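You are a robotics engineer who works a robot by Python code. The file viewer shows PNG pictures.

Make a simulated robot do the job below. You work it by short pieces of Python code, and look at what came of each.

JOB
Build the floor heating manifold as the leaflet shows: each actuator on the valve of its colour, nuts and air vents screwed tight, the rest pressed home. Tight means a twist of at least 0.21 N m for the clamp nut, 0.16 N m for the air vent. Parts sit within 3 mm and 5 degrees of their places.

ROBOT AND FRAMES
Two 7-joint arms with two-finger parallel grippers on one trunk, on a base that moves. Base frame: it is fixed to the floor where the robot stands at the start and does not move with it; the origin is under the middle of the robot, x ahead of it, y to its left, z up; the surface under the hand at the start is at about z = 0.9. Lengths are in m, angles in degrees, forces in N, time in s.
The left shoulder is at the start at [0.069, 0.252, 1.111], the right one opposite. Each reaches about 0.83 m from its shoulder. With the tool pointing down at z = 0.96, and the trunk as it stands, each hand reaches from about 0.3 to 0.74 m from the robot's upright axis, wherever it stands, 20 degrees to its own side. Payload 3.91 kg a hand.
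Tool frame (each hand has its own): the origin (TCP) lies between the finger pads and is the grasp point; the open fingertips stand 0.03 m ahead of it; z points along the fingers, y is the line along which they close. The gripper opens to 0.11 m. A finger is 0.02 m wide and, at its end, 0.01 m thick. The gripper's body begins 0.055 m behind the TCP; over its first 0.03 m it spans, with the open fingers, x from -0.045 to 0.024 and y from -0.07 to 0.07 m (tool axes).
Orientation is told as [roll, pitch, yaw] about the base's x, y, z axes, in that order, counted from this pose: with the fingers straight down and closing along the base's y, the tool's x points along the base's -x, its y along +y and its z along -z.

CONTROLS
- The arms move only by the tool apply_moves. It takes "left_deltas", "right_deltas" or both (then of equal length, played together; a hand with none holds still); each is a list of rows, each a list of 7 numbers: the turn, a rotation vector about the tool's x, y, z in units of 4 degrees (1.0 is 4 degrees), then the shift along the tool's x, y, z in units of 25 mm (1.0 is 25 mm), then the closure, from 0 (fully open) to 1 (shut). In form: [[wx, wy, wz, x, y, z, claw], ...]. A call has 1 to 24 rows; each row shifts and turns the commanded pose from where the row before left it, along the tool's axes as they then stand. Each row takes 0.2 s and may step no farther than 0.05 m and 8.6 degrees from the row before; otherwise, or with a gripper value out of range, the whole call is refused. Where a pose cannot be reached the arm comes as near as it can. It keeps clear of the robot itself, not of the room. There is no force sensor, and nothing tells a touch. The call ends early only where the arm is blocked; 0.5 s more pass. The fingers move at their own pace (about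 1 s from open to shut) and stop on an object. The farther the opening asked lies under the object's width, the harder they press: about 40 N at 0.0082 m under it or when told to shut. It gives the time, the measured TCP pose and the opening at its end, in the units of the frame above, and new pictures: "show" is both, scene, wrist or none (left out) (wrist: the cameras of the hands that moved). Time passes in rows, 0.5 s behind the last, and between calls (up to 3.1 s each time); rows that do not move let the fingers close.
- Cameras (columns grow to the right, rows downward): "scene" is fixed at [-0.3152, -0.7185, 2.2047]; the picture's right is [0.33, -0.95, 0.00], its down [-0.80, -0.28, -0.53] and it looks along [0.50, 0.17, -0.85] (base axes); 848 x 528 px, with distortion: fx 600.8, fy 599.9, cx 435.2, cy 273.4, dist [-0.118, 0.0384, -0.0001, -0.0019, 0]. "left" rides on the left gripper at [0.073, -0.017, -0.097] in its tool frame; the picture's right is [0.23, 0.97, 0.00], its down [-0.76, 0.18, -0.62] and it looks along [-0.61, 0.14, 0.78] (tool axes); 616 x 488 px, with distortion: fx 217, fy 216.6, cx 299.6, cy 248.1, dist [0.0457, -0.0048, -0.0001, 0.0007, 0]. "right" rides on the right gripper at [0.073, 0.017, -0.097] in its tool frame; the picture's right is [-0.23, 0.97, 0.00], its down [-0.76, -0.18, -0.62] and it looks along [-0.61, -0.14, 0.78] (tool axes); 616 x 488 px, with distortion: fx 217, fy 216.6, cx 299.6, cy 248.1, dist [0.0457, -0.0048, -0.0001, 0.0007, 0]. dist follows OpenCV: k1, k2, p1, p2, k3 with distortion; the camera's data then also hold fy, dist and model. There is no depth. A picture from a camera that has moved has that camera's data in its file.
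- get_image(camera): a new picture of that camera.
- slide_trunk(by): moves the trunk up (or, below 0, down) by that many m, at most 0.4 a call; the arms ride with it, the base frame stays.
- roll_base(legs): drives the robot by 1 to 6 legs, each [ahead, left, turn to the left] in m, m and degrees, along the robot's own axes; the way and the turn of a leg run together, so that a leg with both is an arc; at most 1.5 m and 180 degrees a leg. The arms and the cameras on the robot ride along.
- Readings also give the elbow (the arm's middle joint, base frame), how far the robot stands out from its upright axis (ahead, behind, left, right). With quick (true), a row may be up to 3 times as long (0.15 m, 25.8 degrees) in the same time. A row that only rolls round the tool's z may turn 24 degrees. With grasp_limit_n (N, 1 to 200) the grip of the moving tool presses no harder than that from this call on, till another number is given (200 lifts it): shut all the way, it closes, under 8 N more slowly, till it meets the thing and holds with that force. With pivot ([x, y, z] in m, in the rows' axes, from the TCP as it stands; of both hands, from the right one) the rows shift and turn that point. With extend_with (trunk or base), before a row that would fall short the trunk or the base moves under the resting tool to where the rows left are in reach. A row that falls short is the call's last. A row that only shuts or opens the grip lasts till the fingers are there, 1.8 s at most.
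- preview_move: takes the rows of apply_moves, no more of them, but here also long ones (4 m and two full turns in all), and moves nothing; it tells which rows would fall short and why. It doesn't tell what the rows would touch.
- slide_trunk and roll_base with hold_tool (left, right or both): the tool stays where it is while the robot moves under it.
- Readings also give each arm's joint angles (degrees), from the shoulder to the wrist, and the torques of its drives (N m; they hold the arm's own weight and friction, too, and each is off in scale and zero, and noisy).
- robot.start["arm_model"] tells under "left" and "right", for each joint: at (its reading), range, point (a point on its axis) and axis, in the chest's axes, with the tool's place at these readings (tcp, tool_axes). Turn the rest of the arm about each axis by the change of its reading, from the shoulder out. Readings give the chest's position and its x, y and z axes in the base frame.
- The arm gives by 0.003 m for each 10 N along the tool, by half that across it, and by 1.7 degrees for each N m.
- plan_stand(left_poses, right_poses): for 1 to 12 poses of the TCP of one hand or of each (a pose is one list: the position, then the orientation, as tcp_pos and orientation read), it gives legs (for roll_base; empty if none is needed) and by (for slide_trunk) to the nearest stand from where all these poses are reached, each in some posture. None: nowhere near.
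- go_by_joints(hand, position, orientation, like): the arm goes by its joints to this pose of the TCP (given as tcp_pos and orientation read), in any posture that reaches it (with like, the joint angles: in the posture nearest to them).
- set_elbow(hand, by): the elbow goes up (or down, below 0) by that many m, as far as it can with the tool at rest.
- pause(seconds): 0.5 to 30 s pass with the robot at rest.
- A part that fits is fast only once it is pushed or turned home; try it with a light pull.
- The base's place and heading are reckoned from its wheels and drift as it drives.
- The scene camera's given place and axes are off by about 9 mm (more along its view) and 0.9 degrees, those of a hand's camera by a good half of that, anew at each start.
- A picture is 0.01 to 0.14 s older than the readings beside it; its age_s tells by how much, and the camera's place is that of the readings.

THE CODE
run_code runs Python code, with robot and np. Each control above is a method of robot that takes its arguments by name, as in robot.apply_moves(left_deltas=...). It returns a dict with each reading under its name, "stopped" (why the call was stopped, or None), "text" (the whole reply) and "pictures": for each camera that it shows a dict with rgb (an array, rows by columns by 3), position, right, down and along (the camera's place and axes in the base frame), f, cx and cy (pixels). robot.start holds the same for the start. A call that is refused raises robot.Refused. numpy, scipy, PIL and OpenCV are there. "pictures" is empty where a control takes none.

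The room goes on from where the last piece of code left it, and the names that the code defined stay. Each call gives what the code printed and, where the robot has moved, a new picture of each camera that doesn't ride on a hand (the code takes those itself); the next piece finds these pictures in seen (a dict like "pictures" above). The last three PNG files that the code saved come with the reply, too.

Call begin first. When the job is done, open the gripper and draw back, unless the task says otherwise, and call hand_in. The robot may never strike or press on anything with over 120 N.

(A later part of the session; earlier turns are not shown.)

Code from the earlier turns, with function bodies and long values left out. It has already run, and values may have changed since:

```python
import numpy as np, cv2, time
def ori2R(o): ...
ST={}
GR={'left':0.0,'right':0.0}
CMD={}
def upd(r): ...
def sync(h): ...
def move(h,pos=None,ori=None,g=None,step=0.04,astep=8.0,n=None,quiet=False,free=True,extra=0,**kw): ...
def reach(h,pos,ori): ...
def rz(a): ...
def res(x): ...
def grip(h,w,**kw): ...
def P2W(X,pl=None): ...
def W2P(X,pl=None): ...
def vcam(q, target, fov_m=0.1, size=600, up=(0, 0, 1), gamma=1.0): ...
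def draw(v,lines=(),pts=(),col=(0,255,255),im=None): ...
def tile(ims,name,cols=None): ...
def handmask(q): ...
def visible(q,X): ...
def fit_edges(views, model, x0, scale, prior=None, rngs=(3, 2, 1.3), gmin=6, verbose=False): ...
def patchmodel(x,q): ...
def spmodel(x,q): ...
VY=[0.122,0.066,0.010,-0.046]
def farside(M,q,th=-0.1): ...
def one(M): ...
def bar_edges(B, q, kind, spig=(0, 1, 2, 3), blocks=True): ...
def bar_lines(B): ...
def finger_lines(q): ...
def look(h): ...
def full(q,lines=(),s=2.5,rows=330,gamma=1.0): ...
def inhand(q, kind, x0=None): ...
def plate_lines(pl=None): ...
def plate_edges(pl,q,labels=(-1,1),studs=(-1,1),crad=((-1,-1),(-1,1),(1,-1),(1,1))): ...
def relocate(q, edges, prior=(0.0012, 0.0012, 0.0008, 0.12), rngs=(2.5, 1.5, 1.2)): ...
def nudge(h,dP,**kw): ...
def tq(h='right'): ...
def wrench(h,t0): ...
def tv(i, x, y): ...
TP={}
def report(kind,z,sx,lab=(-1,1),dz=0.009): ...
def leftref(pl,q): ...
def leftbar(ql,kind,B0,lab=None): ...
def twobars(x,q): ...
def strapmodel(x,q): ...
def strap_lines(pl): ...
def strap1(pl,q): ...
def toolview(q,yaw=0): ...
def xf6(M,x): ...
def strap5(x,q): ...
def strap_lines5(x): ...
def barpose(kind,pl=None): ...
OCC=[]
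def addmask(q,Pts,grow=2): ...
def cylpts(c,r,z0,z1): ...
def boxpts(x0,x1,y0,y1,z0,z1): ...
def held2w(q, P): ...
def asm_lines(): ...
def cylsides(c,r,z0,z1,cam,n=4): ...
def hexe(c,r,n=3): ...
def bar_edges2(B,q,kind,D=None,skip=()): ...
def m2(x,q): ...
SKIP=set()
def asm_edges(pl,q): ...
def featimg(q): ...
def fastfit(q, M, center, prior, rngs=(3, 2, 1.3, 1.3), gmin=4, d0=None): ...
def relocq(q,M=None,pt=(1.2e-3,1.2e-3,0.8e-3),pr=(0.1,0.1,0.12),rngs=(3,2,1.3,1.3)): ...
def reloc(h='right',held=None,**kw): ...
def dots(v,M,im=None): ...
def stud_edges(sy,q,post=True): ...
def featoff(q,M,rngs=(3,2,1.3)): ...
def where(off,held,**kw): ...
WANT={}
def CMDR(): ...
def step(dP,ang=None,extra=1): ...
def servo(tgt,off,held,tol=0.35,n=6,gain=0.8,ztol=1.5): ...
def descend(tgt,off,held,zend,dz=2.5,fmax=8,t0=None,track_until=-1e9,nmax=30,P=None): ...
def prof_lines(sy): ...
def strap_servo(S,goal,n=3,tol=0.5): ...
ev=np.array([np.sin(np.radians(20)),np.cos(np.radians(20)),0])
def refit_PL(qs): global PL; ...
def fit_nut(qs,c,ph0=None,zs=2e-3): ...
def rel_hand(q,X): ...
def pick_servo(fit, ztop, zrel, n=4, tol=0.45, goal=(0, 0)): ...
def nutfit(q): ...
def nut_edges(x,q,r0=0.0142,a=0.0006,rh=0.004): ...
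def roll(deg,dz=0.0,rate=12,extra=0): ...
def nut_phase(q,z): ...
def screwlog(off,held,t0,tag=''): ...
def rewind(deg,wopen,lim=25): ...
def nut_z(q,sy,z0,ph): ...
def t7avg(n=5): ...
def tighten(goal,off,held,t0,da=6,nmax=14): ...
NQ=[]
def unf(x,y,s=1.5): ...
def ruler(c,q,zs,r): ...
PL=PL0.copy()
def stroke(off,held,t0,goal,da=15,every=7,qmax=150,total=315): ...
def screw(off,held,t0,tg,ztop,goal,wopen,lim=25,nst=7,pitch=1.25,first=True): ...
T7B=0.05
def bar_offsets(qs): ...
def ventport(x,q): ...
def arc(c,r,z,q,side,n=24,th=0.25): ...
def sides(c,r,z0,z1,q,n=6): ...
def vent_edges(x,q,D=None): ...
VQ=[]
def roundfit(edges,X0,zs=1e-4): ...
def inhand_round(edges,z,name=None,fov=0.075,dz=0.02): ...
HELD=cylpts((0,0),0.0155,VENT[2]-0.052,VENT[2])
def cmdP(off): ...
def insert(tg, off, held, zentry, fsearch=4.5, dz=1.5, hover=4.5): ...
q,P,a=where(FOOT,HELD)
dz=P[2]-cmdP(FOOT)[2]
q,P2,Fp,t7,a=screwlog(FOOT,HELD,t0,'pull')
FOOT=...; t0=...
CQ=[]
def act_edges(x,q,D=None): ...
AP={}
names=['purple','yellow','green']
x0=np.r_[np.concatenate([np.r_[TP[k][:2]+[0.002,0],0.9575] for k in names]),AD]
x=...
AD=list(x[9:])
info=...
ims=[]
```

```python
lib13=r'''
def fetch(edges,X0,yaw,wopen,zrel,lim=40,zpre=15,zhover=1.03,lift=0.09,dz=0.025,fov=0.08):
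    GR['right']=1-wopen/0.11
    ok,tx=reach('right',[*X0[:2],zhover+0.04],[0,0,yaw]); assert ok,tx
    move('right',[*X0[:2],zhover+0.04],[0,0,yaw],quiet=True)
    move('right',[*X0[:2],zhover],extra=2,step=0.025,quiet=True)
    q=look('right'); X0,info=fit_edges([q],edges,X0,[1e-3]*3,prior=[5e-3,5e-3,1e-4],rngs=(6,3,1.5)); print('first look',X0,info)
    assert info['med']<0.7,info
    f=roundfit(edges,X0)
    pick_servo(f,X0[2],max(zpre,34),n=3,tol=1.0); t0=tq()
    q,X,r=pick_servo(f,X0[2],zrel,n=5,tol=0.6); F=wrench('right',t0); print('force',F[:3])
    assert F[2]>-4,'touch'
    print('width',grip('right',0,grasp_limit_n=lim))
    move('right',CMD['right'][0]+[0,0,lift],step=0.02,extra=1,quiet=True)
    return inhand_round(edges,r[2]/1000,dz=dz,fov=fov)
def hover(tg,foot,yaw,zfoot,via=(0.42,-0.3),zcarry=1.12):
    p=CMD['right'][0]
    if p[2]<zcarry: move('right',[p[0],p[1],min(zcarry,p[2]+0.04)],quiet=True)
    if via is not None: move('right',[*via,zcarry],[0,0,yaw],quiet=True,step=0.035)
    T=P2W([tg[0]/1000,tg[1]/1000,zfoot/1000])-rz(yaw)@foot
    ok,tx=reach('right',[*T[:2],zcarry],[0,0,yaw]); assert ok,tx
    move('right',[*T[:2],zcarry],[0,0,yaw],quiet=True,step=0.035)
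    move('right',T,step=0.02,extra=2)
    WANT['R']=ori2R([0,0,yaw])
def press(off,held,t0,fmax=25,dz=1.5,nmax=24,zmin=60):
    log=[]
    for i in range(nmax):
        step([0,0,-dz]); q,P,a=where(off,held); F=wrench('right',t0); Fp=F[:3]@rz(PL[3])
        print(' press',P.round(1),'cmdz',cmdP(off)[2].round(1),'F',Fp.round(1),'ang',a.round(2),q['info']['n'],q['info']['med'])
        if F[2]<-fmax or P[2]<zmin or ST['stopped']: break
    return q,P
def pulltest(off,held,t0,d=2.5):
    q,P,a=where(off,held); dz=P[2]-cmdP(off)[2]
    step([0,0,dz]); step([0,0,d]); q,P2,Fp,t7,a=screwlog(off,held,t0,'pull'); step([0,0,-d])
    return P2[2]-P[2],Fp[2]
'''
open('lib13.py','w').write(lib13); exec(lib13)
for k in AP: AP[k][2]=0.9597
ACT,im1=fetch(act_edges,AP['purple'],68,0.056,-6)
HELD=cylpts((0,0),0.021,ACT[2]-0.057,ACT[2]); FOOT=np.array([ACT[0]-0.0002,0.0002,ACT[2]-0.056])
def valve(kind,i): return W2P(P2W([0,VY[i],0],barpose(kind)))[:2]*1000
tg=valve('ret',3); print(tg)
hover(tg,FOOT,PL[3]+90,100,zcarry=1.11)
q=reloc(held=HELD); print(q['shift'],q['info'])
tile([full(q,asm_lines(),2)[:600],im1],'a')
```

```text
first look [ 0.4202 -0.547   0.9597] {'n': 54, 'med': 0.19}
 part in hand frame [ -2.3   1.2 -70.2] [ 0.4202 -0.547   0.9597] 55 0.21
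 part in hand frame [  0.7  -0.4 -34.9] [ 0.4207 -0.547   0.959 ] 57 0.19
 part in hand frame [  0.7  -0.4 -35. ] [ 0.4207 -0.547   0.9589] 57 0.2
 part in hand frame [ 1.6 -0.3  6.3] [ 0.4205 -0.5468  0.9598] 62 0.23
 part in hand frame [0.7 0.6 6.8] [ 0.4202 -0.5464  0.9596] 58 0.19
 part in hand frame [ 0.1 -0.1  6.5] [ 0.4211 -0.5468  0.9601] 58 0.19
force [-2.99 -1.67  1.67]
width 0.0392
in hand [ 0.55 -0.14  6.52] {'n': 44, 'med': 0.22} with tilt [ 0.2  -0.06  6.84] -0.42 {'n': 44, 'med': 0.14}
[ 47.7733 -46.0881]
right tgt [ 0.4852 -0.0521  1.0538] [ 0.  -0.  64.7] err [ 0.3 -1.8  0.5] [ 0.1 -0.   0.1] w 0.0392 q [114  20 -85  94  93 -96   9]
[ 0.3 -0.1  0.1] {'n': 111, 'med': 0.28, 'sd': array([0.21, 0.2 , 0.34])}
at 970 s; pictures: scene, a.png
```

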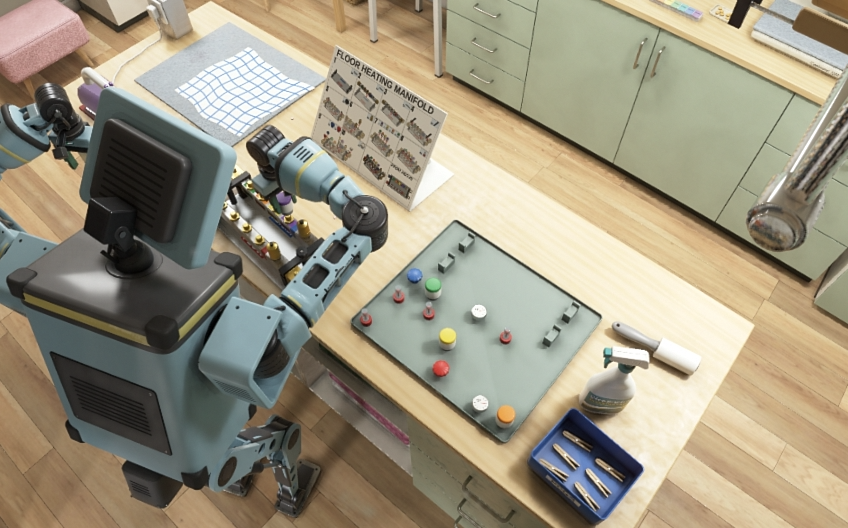

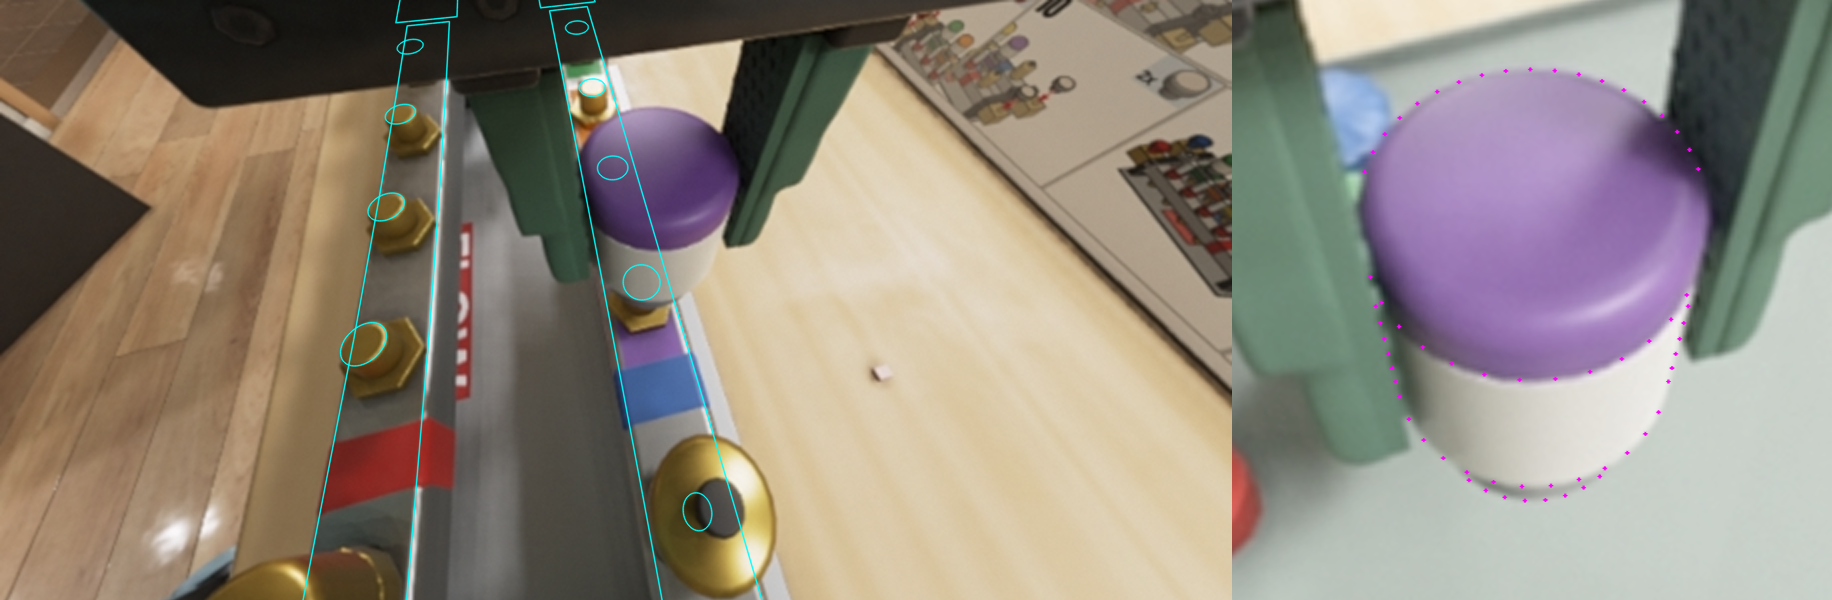

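```python
ok,P,t0=insert(tg,FOOT,HELD,81.3)
if ok:
    q,P=press(FOOT,HELD,t0,fmax=24)
    print(pulltest(FOOT,HELD,t0))
    tile([full(q,[],1.5)],'a')
```

```text
servo [ 49.4 -47.4 100.3] ang [ 0.08 -0.06  0.13] [ 0.3 -0.1 -0. ] 112 0.31
 servo [ 46.  -45.6  85.2] ang [ 0.1  -0.03  0.13] [-0.5  0.2  0.4] 105 0.33
 servo [ 47.6 -45.5  86.1] ang [ 0.08 -0.03  0.09] [ 0.2 -0.2  0.4] 104 0.35
 servo [ 47.5 -45.5  86.1] ang [ 0.09 -0.03  0.11] [ 0.1 -0.   0.4] 103 0.36
 servo [ 48.2 -46.1  87.6] ang [ 0.07 -0.01  0.11] [-0.3  0.3  1.1] 105 0.34
 down [ 47.  -46.2  84. ] cmdz 82.6 F [-0.8 -1.1  0.2] ang [-0.01 -0.06  0.1 ] 96 0.29
 down [ 47.8 -46.8  82. ] cmdz 81.1 F [-0.5  0.3 -0. ] ang [ 0.06 -0.03  0.14] 99 0.33
 down [ 47.8 -45.3  80.6] cmdz 79.6 F [-1.3  0.   0.8] ang [ 0.03 -0.04  0.09] 95 0.28
 down [ 47.8 -46.3  79.2] cmdz 78.1 F [-0.1  1.7  0.4] ang [ 0.1  -0.02  0.13] 98 0.36
 down [ 47.7 -46.2  77.6] cmdz 76.6 F [-0.8 -0.5  0.2] ang [-0.02 -0.02  0.11] 92 0.32
 press [ 47.7 -46.2  75.6] cmdz 75.1 F [-0.5  0.3  0.7] ang [ 0.08 -0.06  0.11] 94 0.28
 press [ 47.2 -45.6  74. ] cmdz 73.6 F [-0.4 -1.   1.4] ang [-0.    0.    0.13] 96 0.37
 press [ 47.3 -45.6  73. ] cmdz 72.1 F [-0.5 -0.4  0.4] ang [ 0.1  -0.03  0.12] 92 0.33
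 press [ 47.3 -45.7  71.4] cmdz 70.6 F [-0.7  0.   0.1] ang [ 0.02 -0.02  0.11] 92 0.3
 press [ 47.4 -46.4  70.1] cmdz 69.1 F [-1.  -1.4  0.7] ang [ 0.22 -0.08  0.14] 95 0.31
 press [ 47.3 -46.3  69.2] cmdz 67.6 F [-2.1 -3.  -0.1] ang [ 0.21 -0.17  0.13] 98 0.28
 press [ 47.4 -45.9  67.8] cmdz 66.1 F [-3.4 -2.8 -0.4] ang [0.09 0.12 0.1 ] 97 0.31
 press [ 47.4 -45.8  67.6] cmdz 64.6 F [-3.5 -1.6 -2.2] ang [0.09 0.17 0.12] 97 0.28
 press [ 47.3 -45.8  67.5] cmdz 63.1 F [-2.9 -1.  -5.9] ang [0.1  0.13 0.1 ] 95 0.26
 press [ 47.2 -45.8  67.3] cmdz 61.6 F [-2.6 -0.2 -9.1] ang [0.11 0.13 0.1 ] 95 0.29
 press [ 47.1 -45.8  67.2] cmdz 60.1 F [ -2.5  -0.3 -12.1] ang [0.11 0.13 0.1 ] 98 0.33
 press [ 47.  -45.7  67. ] cmdz 58.6 F [ -1.5   2.  -15.7] ang [0.12 0.14 0.09] 95 0.32
 press [ 46.9 -45.7  66.8] cmdz 57.1 F [ -0.3   3.2 -20.1] ang [0.14 0.15 0.08] 94 0.36
 press [ 46.8 -45.6  66.6] cmdz 55.6 F [ -0.9   3.2 -21. ] ang [0.14 0.15 0.07] 93 0.38
 press [ 47.9 -45.4  65.8] cmdz 54.1 F [ -0.9   4.1 -22.9] ang [0.16 0.11 0.1 ] 73 0.37
 press [ 47.7 -45.3  65.1] cmdz 52.6 F [ -1.1   3.7 -24.8] ang [0.16 0.1  0.04] 70 0.5
pull q7 9.3 P [ 47.5 -45.9  67.9] cmdz 67.5 F [-1.3 -1.   3.4] t7 0.03 ang [0.09 0.1  0.1 ] w 0.0392 [ 0.   0.1 -0.2] 96
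(np.float64(2.8927497211069806), np.float64(3.4))
at 987 s; pictures: scene, a.png
```

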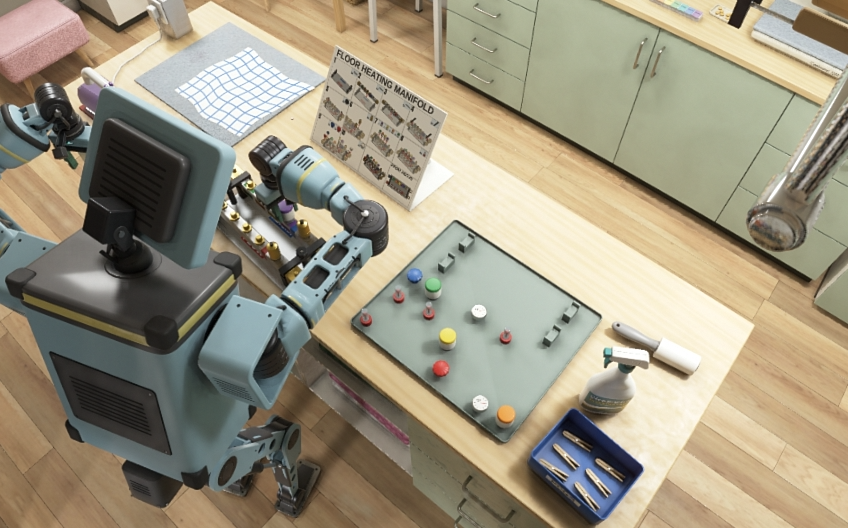

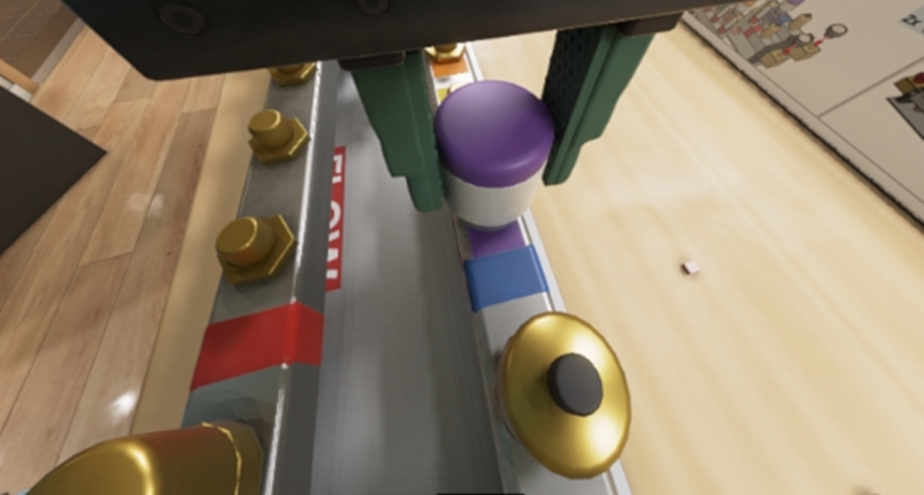

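```python
for d in (2.5,1.5,1.5):
    step([0,0,d]); q,P2,Fp,t7,a=screwlog(FOOT,HELD,t0,'pull')
    if Fp[2]>6 or P2[2]>70.5: break
x,im=inhand_round(act_edges,ACT[2])
print(fit_edges([toolview(q,0)],act_edges,ACT,[1e-3]*3,prior=[2e-4,2e-4,3e-3],rngs=(3,2,1.3)))
```

```text
pull q7 9.3 P [ 47.5 -45.9  67.9] cmdz 67.5 F [-1.4 -0.3  1.5] t7 0.05 ang [0.09 0.1  0.1 ] w 0.0392 [ 0.   0.1 -0.2] 96
pull q7 9.3 P [ 47.6 -45.9  68. ] cmdz 69.0 F [-1.5 -1.4  5. ] t7 0.05 ang [0.09 0.1  0.1 ] w 0.0392 [ 0.   0.  -0.6] 95
pull q7 9.3 P [ 47.9 -45.7  72. ] cmdz 70.5 F [-0.4  0.8  0.4] t7 0.03 ang [ 0.04 -0.11  0.12] w 0.0392 [-0.4 -0.3  0.7] 95
in hand [ 0.58 -0.08  6.49] {'n': 39, 'med': 0.13} with tilt [ 0.49 -0.07  6.55] -0.18 {'n': 39, 'med': 0.15}
(array([ 0.0006, -0.0001,  0.0065]), {'n': 0, 'med': None})
at 989 s; pictures: scene
```

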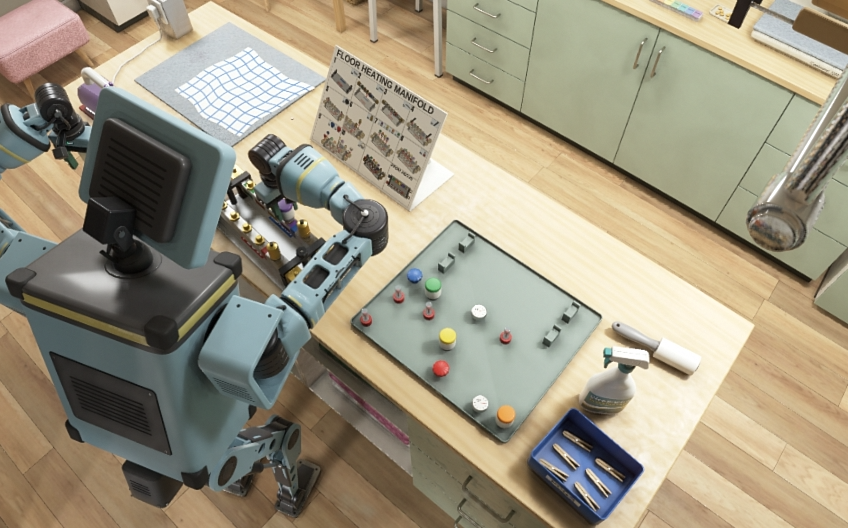

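```python
step([0,0,-1]); t0=tq()
q,P=press(FOOT,HELD,t0,fmax=16,dz=1.2)
step([0,0,67.8-cmdP(FOOT)[2]]); screwlog(FOOT,HELD,t0,'rest')
step([0,0,0.6]); screwlog(FOOT,HELD,t0,'gentle pull')
step([0,0,-4]); screwlog(FOOT,HELD,t0,'press'); step([0,0,2])
```

```text
press [ 47.5 -45.7  69.1] cmdz 68.3 F [-0.2 -0.2 -0.2] ang [ 0.04 -0.09  0.09] 96 0.28
 press [ 47.1 -46.1  67.8] cmdz 67.1 F [-0.3  0.7  0.2] ang [ 0.1  -0.08  0.11] 95 0.29
 press [ 47.2 -46.2  67.4] cmdz 65.9 F [ 0.2  0.7 -0.3] ang [ 0.07 -0.05  0.1 ] 96 0.32
 press [ 47.4 -45.8  67.6] cmdz 64.7 F [-1.6 -1.3 -3.3] ang [0.09 0.02 0.11] 96 0.26
 press [ 47.3 -45.8  67.5] cmdz 63.5 F [ 0.2  1.9 -7.1] ang [0.09 0.02 0.1 ] 94 0.26
 press [ 47.4 -45.8  67.4] cmdz 62.3 F [ 0.3 -0.8 -8. ] ang [0.12 0.03 0.1 ] 95 0.27
 press [ 47.3 -45.8  67.3] cmdz 61.1 F [-1.  -3.  -7.5] ang [0.13 0.03 0.09] 95 0.29
 press [ 47.1 -45.7  67.1] cmdz 59.9 F [  1.   -0.3 -12.2] ang [0.13 0.04 0.09] 97 0.33
 press [ 47.  -45.7  66.9] cmdz 58.7 F [ -0.1   1.2 -13.5] ang [0.13 0.03 0.09] 94 0.33
 press [ 46.9 -45.6  66.8] cmdz 57.5 F [ -1.9   4.  -15.6] ang [ 0.13 -0.02  0.07] 93 0.3
 press [ 47.  -45.6  66.7] cmdz 56.3 F [ -1.6   1.3 -17. ] ang [0.15 0.04 0.07] 95 0.36
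rest q7 9.3 P [ 47.6 -45.9  67.9] cmdz 67.8 F [ 0.9 -1.8  1.5] t7 -0.03 ang [0.09 0.02 0.11] w 0.0392 [ 0.1  0.  -0.2] 96
gentle pull q7 9.3 P [ 47.6 -45.9  67.9] cmdz 68.4 F [ 1.6 -2.6  3.9] t7 -0.03 ang [0.1  0.02 0.12] w 0.0392 [ 0.1  0.  -0.4] 97
press q7 9.1 P [ 47.4 -45.8  67.5] cmdz 64.4 F [ 1.2 -1.7 -2.9] t7 0.01 ang [0.11 0.03 0.11] w 0.0392 [-0.1  0.1  0.6] 94
at 998 s; pictures: scene
```

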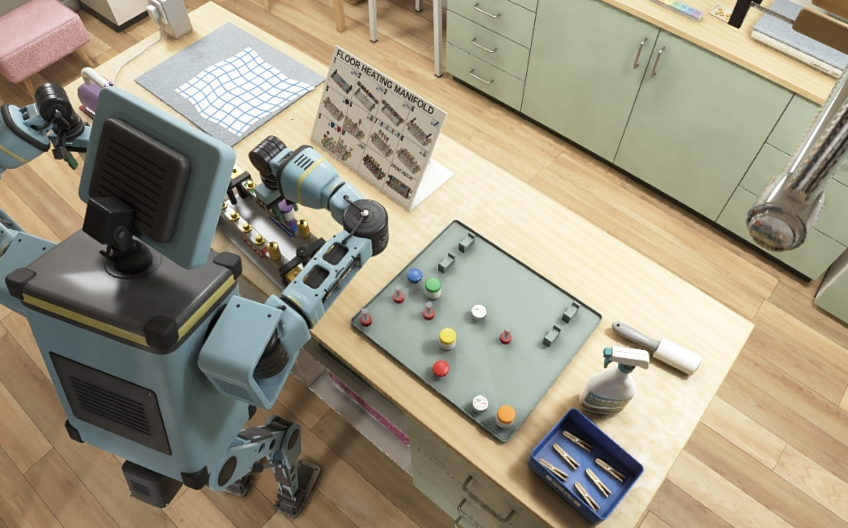

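```python
lib14=r'''
def seat(off,held,t0,fmax=17,dz=1.8):
    q,P=press(off,held,t0,fmax=fmax,dz=dz)
    step([0,0,(P[2]+0.8)-2.5-cmdP(off)[2]]); q,P1,F1,t7,a=screwlog(off,held,t0,'rest')
    lag=P1[2]-cmdP(off)[2]
    # raise until the pull is about 3 N
    for i in range(5):
        step([0,0,1.6 if i==0 else 0.8]); q,P2,F2,t7,a=screwlog(off,held,t0,'pull')
        if F2[2]>2.6 or P2[2]>P1[2]+1.2: break
    fast=P2[2]<P1[2]+1.0
    step([0,0,P1[2]-5-cmdP(off)[2]]); q,P3,F3,t7,a=screwlog(off,held,t0,'press'); step([0,0,3])
    print('FAST' if fast else 'LOOSE',P1.round(1)); return fast,P1
def letgo(w,lift=0.07):
    grip('right',w); move('right',CMD['right'][0]+[0,0,lift],step=0.02,extra=1,quiet=True)
PLACED={}
def placed_edges(pl,q):
    L=[]
    for k,(edges,c) in PLACED.items():
        M=edges(P2W(c,pl),q)
        L.append(M)
    return np.vstack(L)
def check_placed(edges,c,name=None):
    q=reloc(); q2=dict(q); q2.pop('mask',None)
    x,info=fit_edges([q2],edges,P2W(c),[1e-3]*3,prior=[4e-4,4e-4,3e-3],rngs=(3,2,1.3)); print('placed at',(W2P(x)*1000).round(1),info)
    return q
'''
open('lib14.py','w').write(lib14); exec(lib14)
letgo(0.056)
c=np.r_[valve('ret',3)/1000,0.1236]
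OCC.append(cylpts(c,0.021,0.067,0.125)); SKIP.add(('ret',3))
q=check_placed(act_edges,c); im0=full(q,[],1.5)
move('right',[0.42,-0.3,1.11],[0,0,68],quiet=True)
ACT,im1=fetch(act_edges,AP['yellow'],68,0.056,-6)
HELD=cylpts((0,0),0.021,ACT[2]-0.057,ACT[2]); FOOT=np.array([ACT[0]-0.0002,0.0002,ACT[2]-0.056])
tg=valve('ret',2); print(tg)
hover(tg,FOOT,PL[3]+90,95,zcarry=1.115)
ok,P,t0=insert(tg,FOOT,HELD,81.3)
if ok: fast,P=seat(FOOT,HELD,t0)
tile([im0,full(look('right'),[],1.5)],'a')
```

```text
placed at [ 47.9 -45.7 123.2] {'n': 49, 'med': 0.12}
first look [ 0.3024 -0.55    0.9597] {'n': 55, 'med': 0.19}
 part in hand frame [  1.8   0.7 -71.1] [ 0.3024 -0.55    0.9596] 56 0.18
 part in hand frame [ -1.6  -0.3 -33.1] [ 0.3025 -0.5507  0.9597] 58 0.12
 part in hand frame [ -0.9   0.6 -33.7] [ 0.3021 -0.5507  0.9597] 58 0.11
 part in hand frame [ -0.9   0.6 -33.7] [ 0.3021 -0.5507  0.9597] 58 0.11
 part in hand frame [ 0.6 -1.3  5.8] [ 0.3028 -0.5508  0.9603] 60 0.17
 part in hand frame [ 0.7 -0.4  5.7] [ 0.3029 -0.5505  0.9597] 63 0.16
 part in hand frame [0.  0.2 5.7] [ 0.3024 -0.5506  0.9597] 62 0.17
force [-2.38  0.25  0.54]
width 0.039
in hand [ 0.03 -0.08  5.76] {'n': 42, 'med': 0.16} with tilt [-0.31 -0.01  6.06] -0.39 {'n': 43, 'med': 0.11}
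[47.6266  9.9117]
right tgt [ 0.5092 -0.0009  1.0495] [-0.  -0.  64.7] err [-2.8  0.6 -1.3] [ 0.  -0.3 -0.1] w 0.039 q [113  10 -86  81  92 -95   7]
 servo [45.7  9.9 94.4] ang [ 0.08 -0.22 -0.01] [-0.8  0.5 -0.1] 101 0.49
 servo [48.  10.8 85. ] ang [ 0.08 -0.12 -0.09] [-0.8  0.1 -0.3] 87 0.49
 servo [47.4 10.2 86.9] ang [ 0.03 -0.24 -0.07] [-1.   0.3  0.2] 95 0.53
 down [48.2  9.5 85. ] cmdz 85.4 F [-0.4 -1.5 -0.8] ang [ 0.06 -0.14 -0.08] 87 0.51
 down [46.9  9.4 84.8] cmdz 83.9 F [ 0.1 -0.2 -0.9] ang [ 0.08 -0.19 -0.05] 88 0.52
 down [47.3 10.1 82.8] cmdz 82.4 F [-0.8 -2.1  0. ] ang [ 0.09 -0.19 -0.06] 85 0.49
 down [48.   9.1 81.8] cmdz 80.9 F [-0.5 -1.5 -0.6] ang [ 0.07 -0.17 -0.11] 83 0.49
 down [48.6 10.3 80.2] cmdz 79.4 F [ 0.8 -0.4 -1.3] ang [-0.02 -0.01 -0.02] 76 0.5
 down [47.8  9.9 78.2] cmdz 77.9 F [ 0.3 -2.7 -0.6] ang [ 0.12 -0.11 -0.03] 77 0.54
 press [47.6  9.9 76.3] cmdz 76.1 F [-0.  -0.5 -0.9] ang [ 0.07 -0.15 -0.05] 81 0.53
 press [47.8  9.9 75.1] cmdz 74.3 F [-0.3 -0.  -0.5] ang [ 0.02 -0.12 -0.05] 79 0.53
 press [47.9  9.6 73. ] cmdz 72.5 F [ 0.4 -2.9 -1.3] ang [ 0.21 -0.01  0.02] 83 0.51
 press [47.7  9.9 71.8] cmdz 70.7 F [ 1.3 -3.  -2.1] ang [ 0.22  0.02 -0.04] 73 0.45
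 press [47.9  9.5 69.7] cmdz 68.9 F [ 1.  -2.3 -2.2] ang [ 0.26  0.06 -0.04] 80 0.5
 press [47.6  9.6 68.2] cmdz 67.1 F [ 1.4 -2.6 -1.2] ang [ 0.09 -0.14  0.  ] 78 0.38
 press [47.4  9.9 67.8] cmdz 65.3 F [ 1.8 -1.7 -5.8] ang [ 0.1  -0.14 -0.  ] 81 0.48
 press [47.2 10.1 67.5] cmdz 63.5 F [-0.4 -3.8 -8.9] ang [ 0.11 -0.15 -0.03] 79 0.47
 press [47.  10.1 67.3] cmdz 61.7 F [ -0.2  -3.9 -10.3] ang [ 0.12 -0.13 -0.04] 75 0.42
 press [46.9 10.2 67.1] cmdz 59.9 F [  0.1  -1.6 -14.5] ang [ 0.12 -0.12 -0.05] 74 0.39
 press [46.3 10.9 66.2] cmdz 58.1 F [  1.8   0.6 -18. ] ang [ 0.13 -0.13 -0.03] 68 0.42
rest q7 6.5 P [47.3 10.  67.6] cmdz 64.5 F [ 0.2 -1.5 -6. ] t7 0.03 ang [ 0.1  -0.14 -0.02] w 0.039 [0.1 0.2 0.6] 77
pull q7 6.5 P [47.5  9.9 67.8] cmdz 66.1 F [-0.4 -1.1 -3.1] t7 0.03 ang [ 0.07 -0.15 -0.  ] w 0.039 [0.2 0.1 0.3] 79
pull q7 6.5 P [47.6  9.6 68.1] cmdz 66.9 F [-1.3 -0.5 -3.6] t7 0.01 ang [ 0.07 -0.15  0.  ] w 0.039 [ 0.4 -0.2  0.4] 76
pull q7 6.5 P [47.6  9.6 68.1] cmdz 67.7 F [-1.3 -1.7 -0.7] t7 0.0 ang [ 0.07 -0.15  0.01] w 0.039 [ 0.4 -0.2  0.1] 77
pull q7 6.6 P [47.7  9.6 68.2] cmdz 68.5 F [ 0.7 -3.1  4.3] t7 -0.04 ang [ 0.06 -0.14  0.  ] w 0.039 [ 0.4 -0.2 -0.1] 75
press q7 6.4 P [47.  10.2 67.3] cmdz 62.6 F [ 0.7 -2.9 -6.4] t7 0.04 ang [ 0.11 -0.13 -0.03] w 0.039 [-0.2  0.3  1.1] 75
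FAST [47.3 10.  67.6]
at 1033 s; pictures: scene, a.png
```

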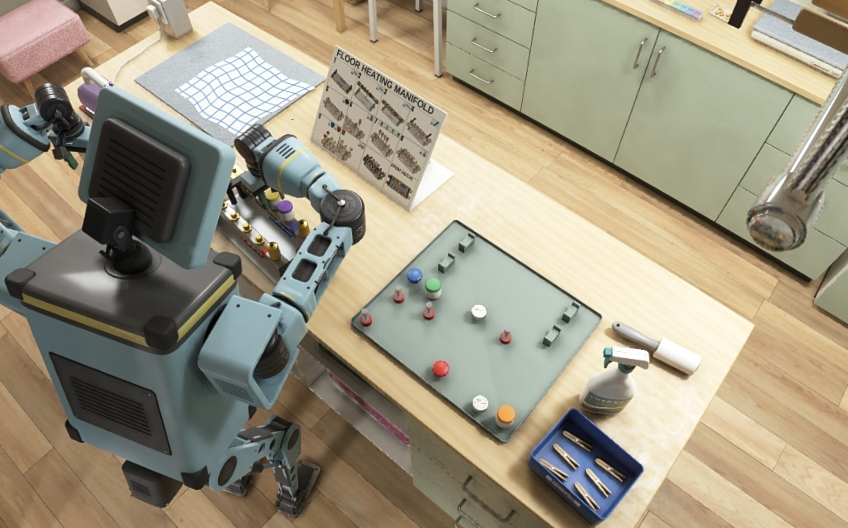

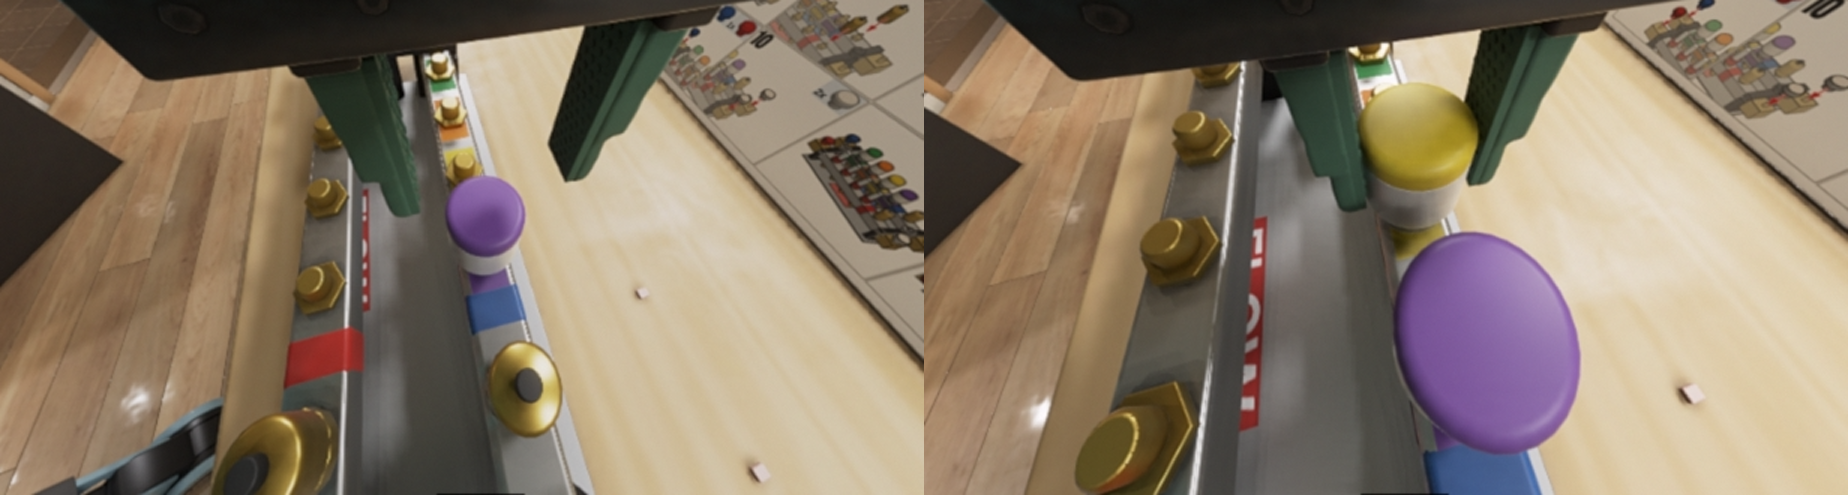

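```python
import io,contextlib
@contextlib.contextmanager
def brief(keep=('!!','STOPPED','blocked','search','NOT','FAST','LOOSE','in hand','width','force','placed','pull','first'),last=0):
    b=io.StringIO()
    try:
        with contextlib.redirect_stdout(b): yield
    finally:
        L=b.getvalue().splitlines(); globals()['LOG']=L
        for i,l in enumerate(L):
            if any(k in l for k in keep) or i>=len(L)-last: print(l)
letgo(0.056)
c=np.r_[valve('ret',2)/1000,0.1233]
OCC.append(cylpts(c,0.021,0.067,0.125)); SKIP.add(('ret',2))
q=check_placed(act_edges,c)
move('right',[0.42,-0.3,1.11],[0,0,20],quiet=True)
move('right',[0.28,-0.6,1.09],[0,0,-60],quiet=True)
with brief():
    ACT,im1=fetch(act_edges,AP['orange'],-110,0.054,-6)
HELD=cylpts((0,0),0.021,ACT[2]-0.057,ACT[2]); FOOT=np.array([ACT[0]-0.0002,0.0002,ACT[2]-0.056])
move('right',[0.30,-0.58,1.10],[0,0,-30],quiet=True)
move('right',[0.42,-0.3,1.115],[0,0,40],quiet=True)
r=upd(robot.roll_base(legs=[[float(0.12*ev[0]),float(0.12*ev[1]),0]])); print(ST['robot x, y, heading'],r['stopped'])
sync('left'); sync('right')
qs=[]
for pP,yw in (([-0.01,-0.05,0.21],-25),([-0.02,0.08,0.21],-25),([0,0.08,0.21],65)):
    move('right',P2W(pP),[0,0,yw],extra=3,quiet=True); q=look('right'); addmask(q,held2w(q,HELD)); qs.append(q)
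refit_PL(qs)
tile([full(qs[1],asm_lines(),2)[:600],im1],'a')
```

```text
placed at [ 47.5  10.1 124.1] {'n': 50, 'med': 0.15}
first look [ 0.161  -0.7308  0.9597] {'n': 56, 'med': 0.13}
 part in hand frame [ -1.6  -0.3 -70.6] [ 0.161  -0.7308  0.9597] 56 0.12
 part in hand frame [  0.7   0.6 -32.9] [ 0.1606 -0.7318  0.9597] 57 0.13
 part in hand frame [  0.2  -1.  -34.6] [ 0.1594 -0.7313  0.9597] 56 0.12
 part in hand frame [  0.2  -1.  -34.6] [ 0.1594 -0.7313  0.9597] 56 0.13
 part in hand frame [-0.5  1.4  6.8] [ 0.1606 -0.7319  0.9599] 56 0.22
 part in hand frame [ 0.7 -0.1  5.9] [ 0.1609 -0.7319  0.9597] 54 0.15
 part in hand frame [-1.  -0.5  5.9] [ 0.1608 -0.7312  0.9597] 55 0.13
 part in hand frame [-0.1 -0.   5.8] [ 0.161  -0.7311  0.9597] 55 0.14
force [ 0.81 -1.68 -0.28]
width 0.0393
in hand [-0.3   0.    6.01] {'n': 39, 'med': 0.18} with tilt [-0.43  0.02  6.15] -0.17 {'n': 39, 'med': 0.13}
!! big error [-0.9  2.6  5.6]
[0.0433, 0.1095, -0.0] None
[-0.6 -0.3 -0.3] [-0.02  0.01 -0.14] 262 0.35
[ 0.4 -1.8 -0.5] [-0.01  0.   -0.11] 213 0.41
[ 0.8 -1.5  0. ] [ 0.    0.   -0.08] 110 0.34
PL [  0.4619   0.0091   0.9043 -25.3681]
at 1064 s; pictures: scene, a.png
```

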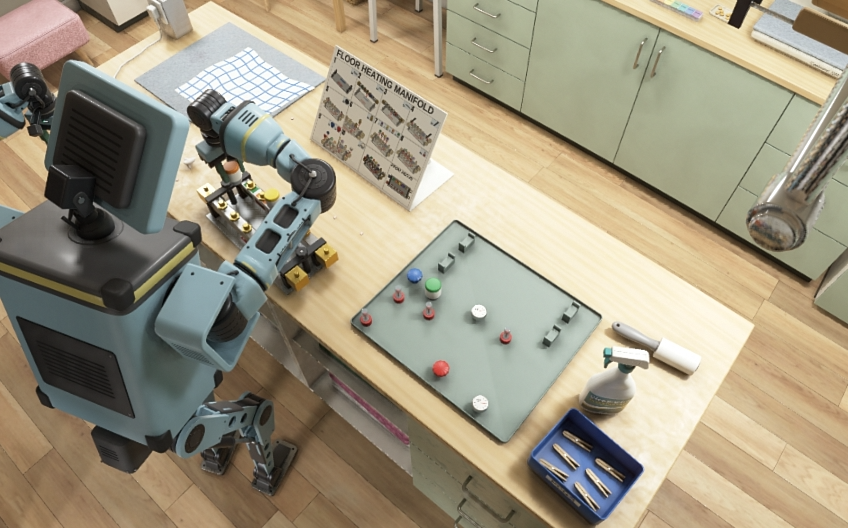

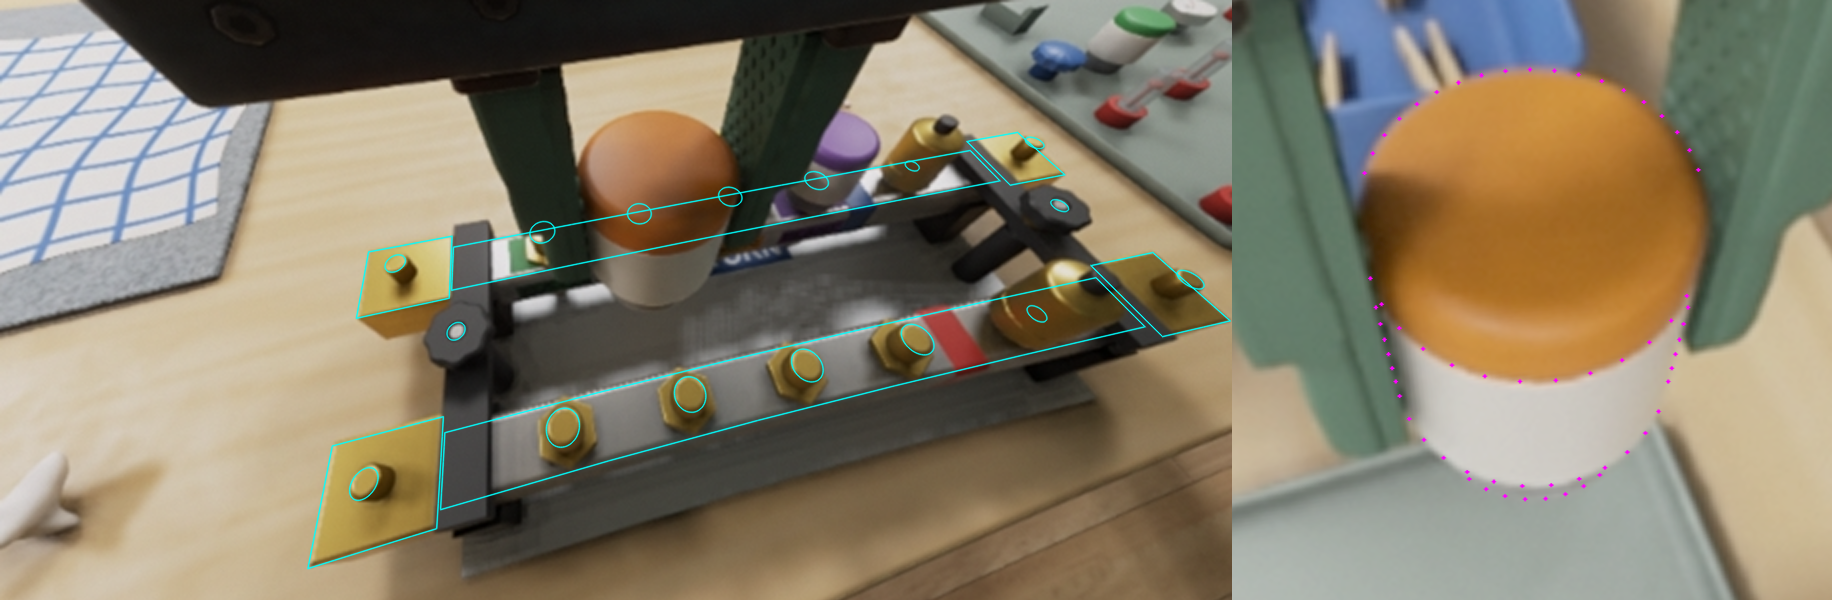

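```python
lib15=r'''
FEATS=[]  # (edges, centre in plate frame, index in OCC)
def scene_edges(q):
    base=handmask(q).copy(); L=[]
    def masked(idx):
        t=dict(q); t['mask']=base.copy()
        for i in idx: addmask(t,P2W(OCC[i]),1)
        return t
    M=asm_edges(PL,q); M[:,6]*=visible(masked(range(len(OCC))),M[:,:3]); L.append(M)
    dist=[np.linalg.norm((P2W(o).mean(0)-q['position'])[:2]) for o in OCC]
    for edges,c,j in FEATS:
        if not visible(q,P2W([c]))[0]: continue
        M=edges(P2W(c),q); M[:,6]*=visible(masked([i for i in range(len(OCC)) if i!=j and dist[i]<dist[j] and OCC[i][:,2].max()>0.095]),M[:,:3]); L.append(M)
    return np.vstack(L)
def reloc(h='right',held=None,**kw):
    q=look(h)
    if held is not None: addmask(q,held2w(q,held))
    return relocq(q,scene_edges(q),**kw)
def add_part(edges,c,r,z0,skip=None):
    OCC.append(cylpts(c,r,z0,c[2]+0.001))
    if edges is not None: FEATS.append((edges,np.array(c,float),len(OCC)-1))
    if skip: SKIP.add(skip)
'''
open('lib15.py','w').write(lib15); exec(lib15)
FEATS+=[(act_edges,np.r_[valve('ret',3)/1000,0.1236],len(OCC)-2),(act_edges,np.r_[valve('ret',2)/1000,0.1236],len(OCC)-1)]
tg=valve('ret',1); print(tg)
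hover(tg,FOOT,PL[3]+90,95,via=None,zcarry=1.115)
with brief(keep=('!!','STOPPED','blocked','search','NOT','FAST','LOOSE','pull','servo','rest'),last=2):
    ok,P,t0=insert(tg,FOOT,HELD,81.3)
    if ok: fast,P=seat(FOOT,HELD,t0)
tile([full(look('right'),[],1.5)],'a')
```

```text
[47.48   65.9115]
right tgt [0.5334 0.0487 1.0493] [-0.  -0.  64.6] err [-1.4 -0.4  0.5] [ 0.  -0.1 -0.1] w 0.0393 q [113  21 -85  93  93 -96   8]
 servo [47.1 66.1 96. ] ang [ 0.01 -0.09 -0.16] [-0.2  1.   0.8] 108 0.47
 servo [48.6 66.  85. ] ang [-0.02 -0.14 -0.21] [ 0.4  0.7 -0. ] 98 0.42
 servo [47.9 65.2 85.9] ang [ 0.03 -0.09 -0.2 ] [0.2 0.2 0.5] 99 0.42
 servo [46.5 66.  85.5] ang [ 0.02 -0.09 -0.23] [ 0.5  0.2 -0.1] 100 0.47
 servo [46.5 65.9 85.5] ang [ 0.01 -0.09 -0.2 ] [ 0.2  0.2 -0.2] 100 0.43
rest q7 7.8 P [47.3 65.9 67.9] cmdz 65.2 F [ 2.   1.4 -9. ] t7 -0.04 ang [ 0.04 -0.14 -0.23] w 0.0393 [-0.5  0.5  1.3] 80
pull q7 7.8 P [47.3 65.9 67.9] cmdz 66.8 F [ 1.8 -1.5 -5.2] t7 -0.03 ang [ 0.06 -0.14 -0.25] w 0.0393 [-0.5  0.5  0.8] 77
pull q7 7.8 P [47.2 65.9 67.9] cmdz 67.6 F [ 1.5 -2.4 -1.5] t7 0.01 ang [ 0.04 -0.08 -0.23] w 0.0393 [-0.5  0.5  0.5] 79
pull q7 7.9 P [47.3 66.  67.9] cmdz 68.4 F [ 2.1 -2.7  1.3] t7 -0.03 ang [ 0.05 -0.09 -0.27] w 0.0393 [-0.5  0.5  0.2] 77
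pull q7 7.8 P [47.2 65.9 67.9] cmdz 69.2 F [ 3.1 -3.9  2.4] t7 -0.08 ang [ 0.05 -0.08 -0.24] w 0.0393 [-0.5  0.5 -0. ] 81
pull q7 7.8 P [47.2 65.9 67.9] cmdz 70.0 F [ 2.8 -3.6  2.9] t7 0.0 ang [ 0.08 -0.08 -0.22] w 0.0393 [-0.5  0.5 -0.3] 78
press q7 7.6 P [47.2 65.9 67.8] cmdz 62.9 F [  3.6  -1.1 -11.5] t7 -0.03 ang [ 0.04 -0.03 -0.23] w 0.0393 [-0.5  0.5  2. ] 80
FAST [47.3 65.9 67.9]
at 1083 s; pictures: scene, a.png
```

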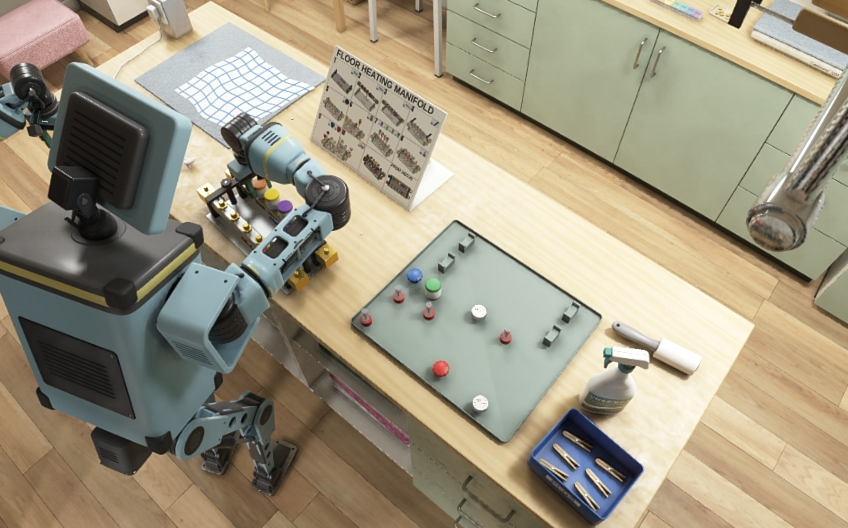

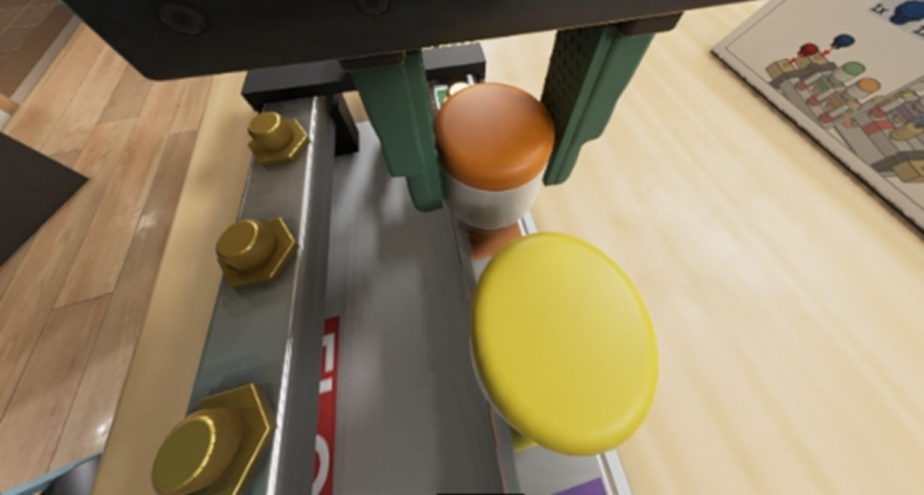

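```python
K1=('!!','STOPPED','blocked','search','NOT','FAST','LOOSE','in hand [','width','force','placed','first','rest')
letgo(0.056)
c=np.r_[valve('ret',1)/1000,0.1236]; q=check_placed(act_edges,c); add_part(act_edges,c,0.021,0.067,('ret',1))
move('right',[0.46,-0.25,1.115],[0,0,45],quiet=True)
with brief(keep=('!!','in hand [','width','force','first')):
    ACT,im1=fetch(act_edges,AP['green'],45,0.054,-6)
HELD=cylpts((0,0),0.021,ACT[2]-0.057,ACT[2]); FOOT=np.array([ACT[0]-0.0002,0.0002,ACT[2]-0.056])
tg=valve('ret',0); print(tg)
hover(tg,FOOT,PL[3]+90,95,via=(0.45,-0.22),zcarry=1.12)
with brief(keep=K1,last=4):
    ok,P,t0=insert(tg,FOOT,HELD,81.3)
    if ok: fast,P=seat(FOOT,HELD,t0)
tile([full(look('right'),[],1.5)],'a')
```

```text
placed at [ 47.4  66.  123.5] {'n': 48, 'med': 0.14}
first look [ 0.4253 -0.4744  0.9597] {'n': 52, 'med': 0.17}
force [-1.17 -0.74  0.34]
width 0.0388
in hand [ 0.54 -0.16  6.14] {'n': 41, 'med': 0.25} with tilt [-0.08 -0.03  6.65] -0.8 {'n': 41, 'med': 0.11}
[ 47.3334 121.9113]
right tgt [0.5569 0.0986 1.0492] [ 0.   0.  64.6] err [ 0.3 -0.5 -1.4] [ 0.  0. -0.] w 0.0388 q [116  11 -88  80  94 -93   5]
rest q7 4.9 P [ 46.9 121.9  68. ] cmdz 66.2 F [ 1.1 -2.  -4.6] t7 0.05 ang [-0.02  0.12 -0.12] w 0.0388 [-0.2  1.5  0.5] 81
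pull q7 4.9 P [ 46.9 121.9  68.1] cmdz 70.2 F [ 1.3 -4.3  1.4] t7 0.05 ang [-0.    0.09 -0.12] w 0.0388 [-0.3  1.5 -0.8] 83
pull q7 4.9 P [ 46.9 121.9  68.2] cmdz 71.0 F [ 2.7 -3.5  2.9] t7 -0.02 ang [ 0.    0.09 -0.13] w 0.0388 [-0.3  1.5 -1. ] 84
press q7 4.7 P [ 46.9 121.9  67.9] cmdz 63.0 F [  2.3  -1.7 -10.3] t7 -0.02 ang [-0.01  0.14 -0.12] w 0.0388 [-0.2  1.5  1.5] 80
FAST [ 46.9 121.9  68. ]
at 1117 s; pictures: scene, a.png
```

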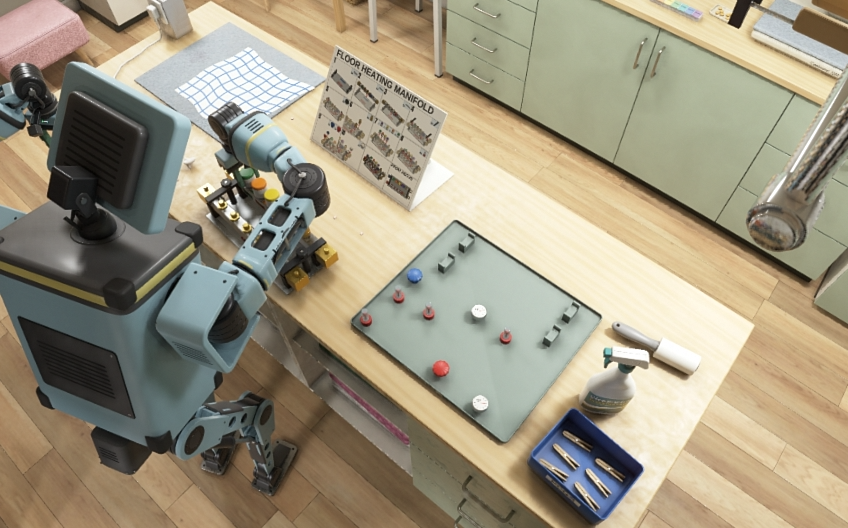

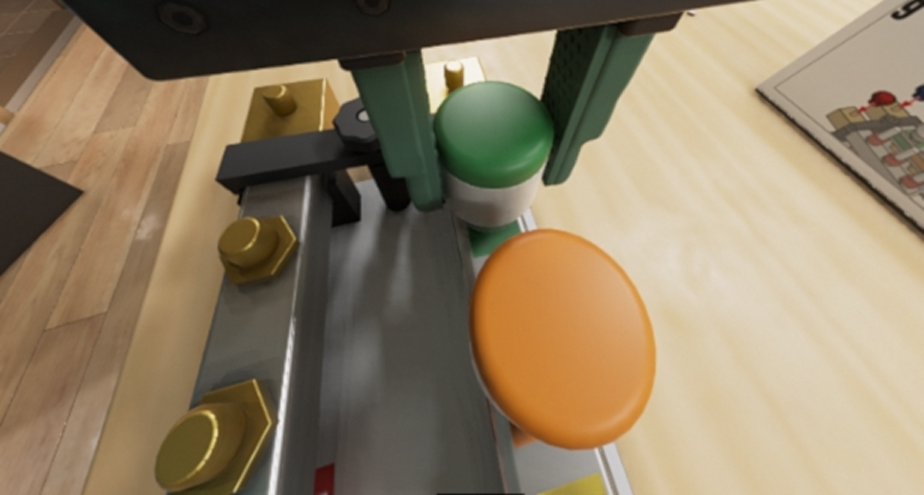

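```python
letgo(0.056)
c=np.r_[valve('ret',0)/1000,0.1236]; q=check_placed(act_edges,c); add_part(act_edges,c,0.021,0.067,('ret',0))
GR['right']=0.0
move('right',[0.45,-0.2,1.11],[0,0,20],quiet=True)
MQ=[]
for p_,o in (([0.41,-0.40,1.04],-20),([0.37,-0.43,1.03],70),([0.34,-0.36,1.03],20),([0.42,-0.42,1.03],150),([0.35,-0.47,1.03],-20)):
    move('right',p_,[0,0,o],extra=3,quiet=True); MQ.append(look('right'))
FM={'A':np.array([0.386,-0.394]),'B':np.array([0.3655,-0.482]),'C':np.array([0.363,-0.679]),'D':np.array([0.2995,-0.3435])}
ims=[]
for q_,c_ in((MQ[0],FM['B']),(MQ[4],FM['A']),(MQ[1],FM['D']),(MQ[3],FM['D'])):
    v=vcam(q_,[*c_[:2],0.93],0.06,(460,600),gamma=0.8); ims.append(draw(v,ruler(c_,q_,np.arange(0.9035,0.965,0.01),0.015)))
for q_ in (MQ[0],MQ[1],MQ[2],MQ[4]):
    c_=TP['blue']+[0.002,-0.001,0]; v=vcam(q_,[*c_[:2],0.92],0.06,(460,600),gamma=0.7); ims.append(draw(v,ruler(c_,q_,np.arange(0.9035,0.945,0.01),0.021)))
tile(ims,'a',4)
```

```text
placed at [ 47.1 122.  123.8] {'n': 52, 'med': 0.17}
at 1137 s; pictures: scene, a.png
```

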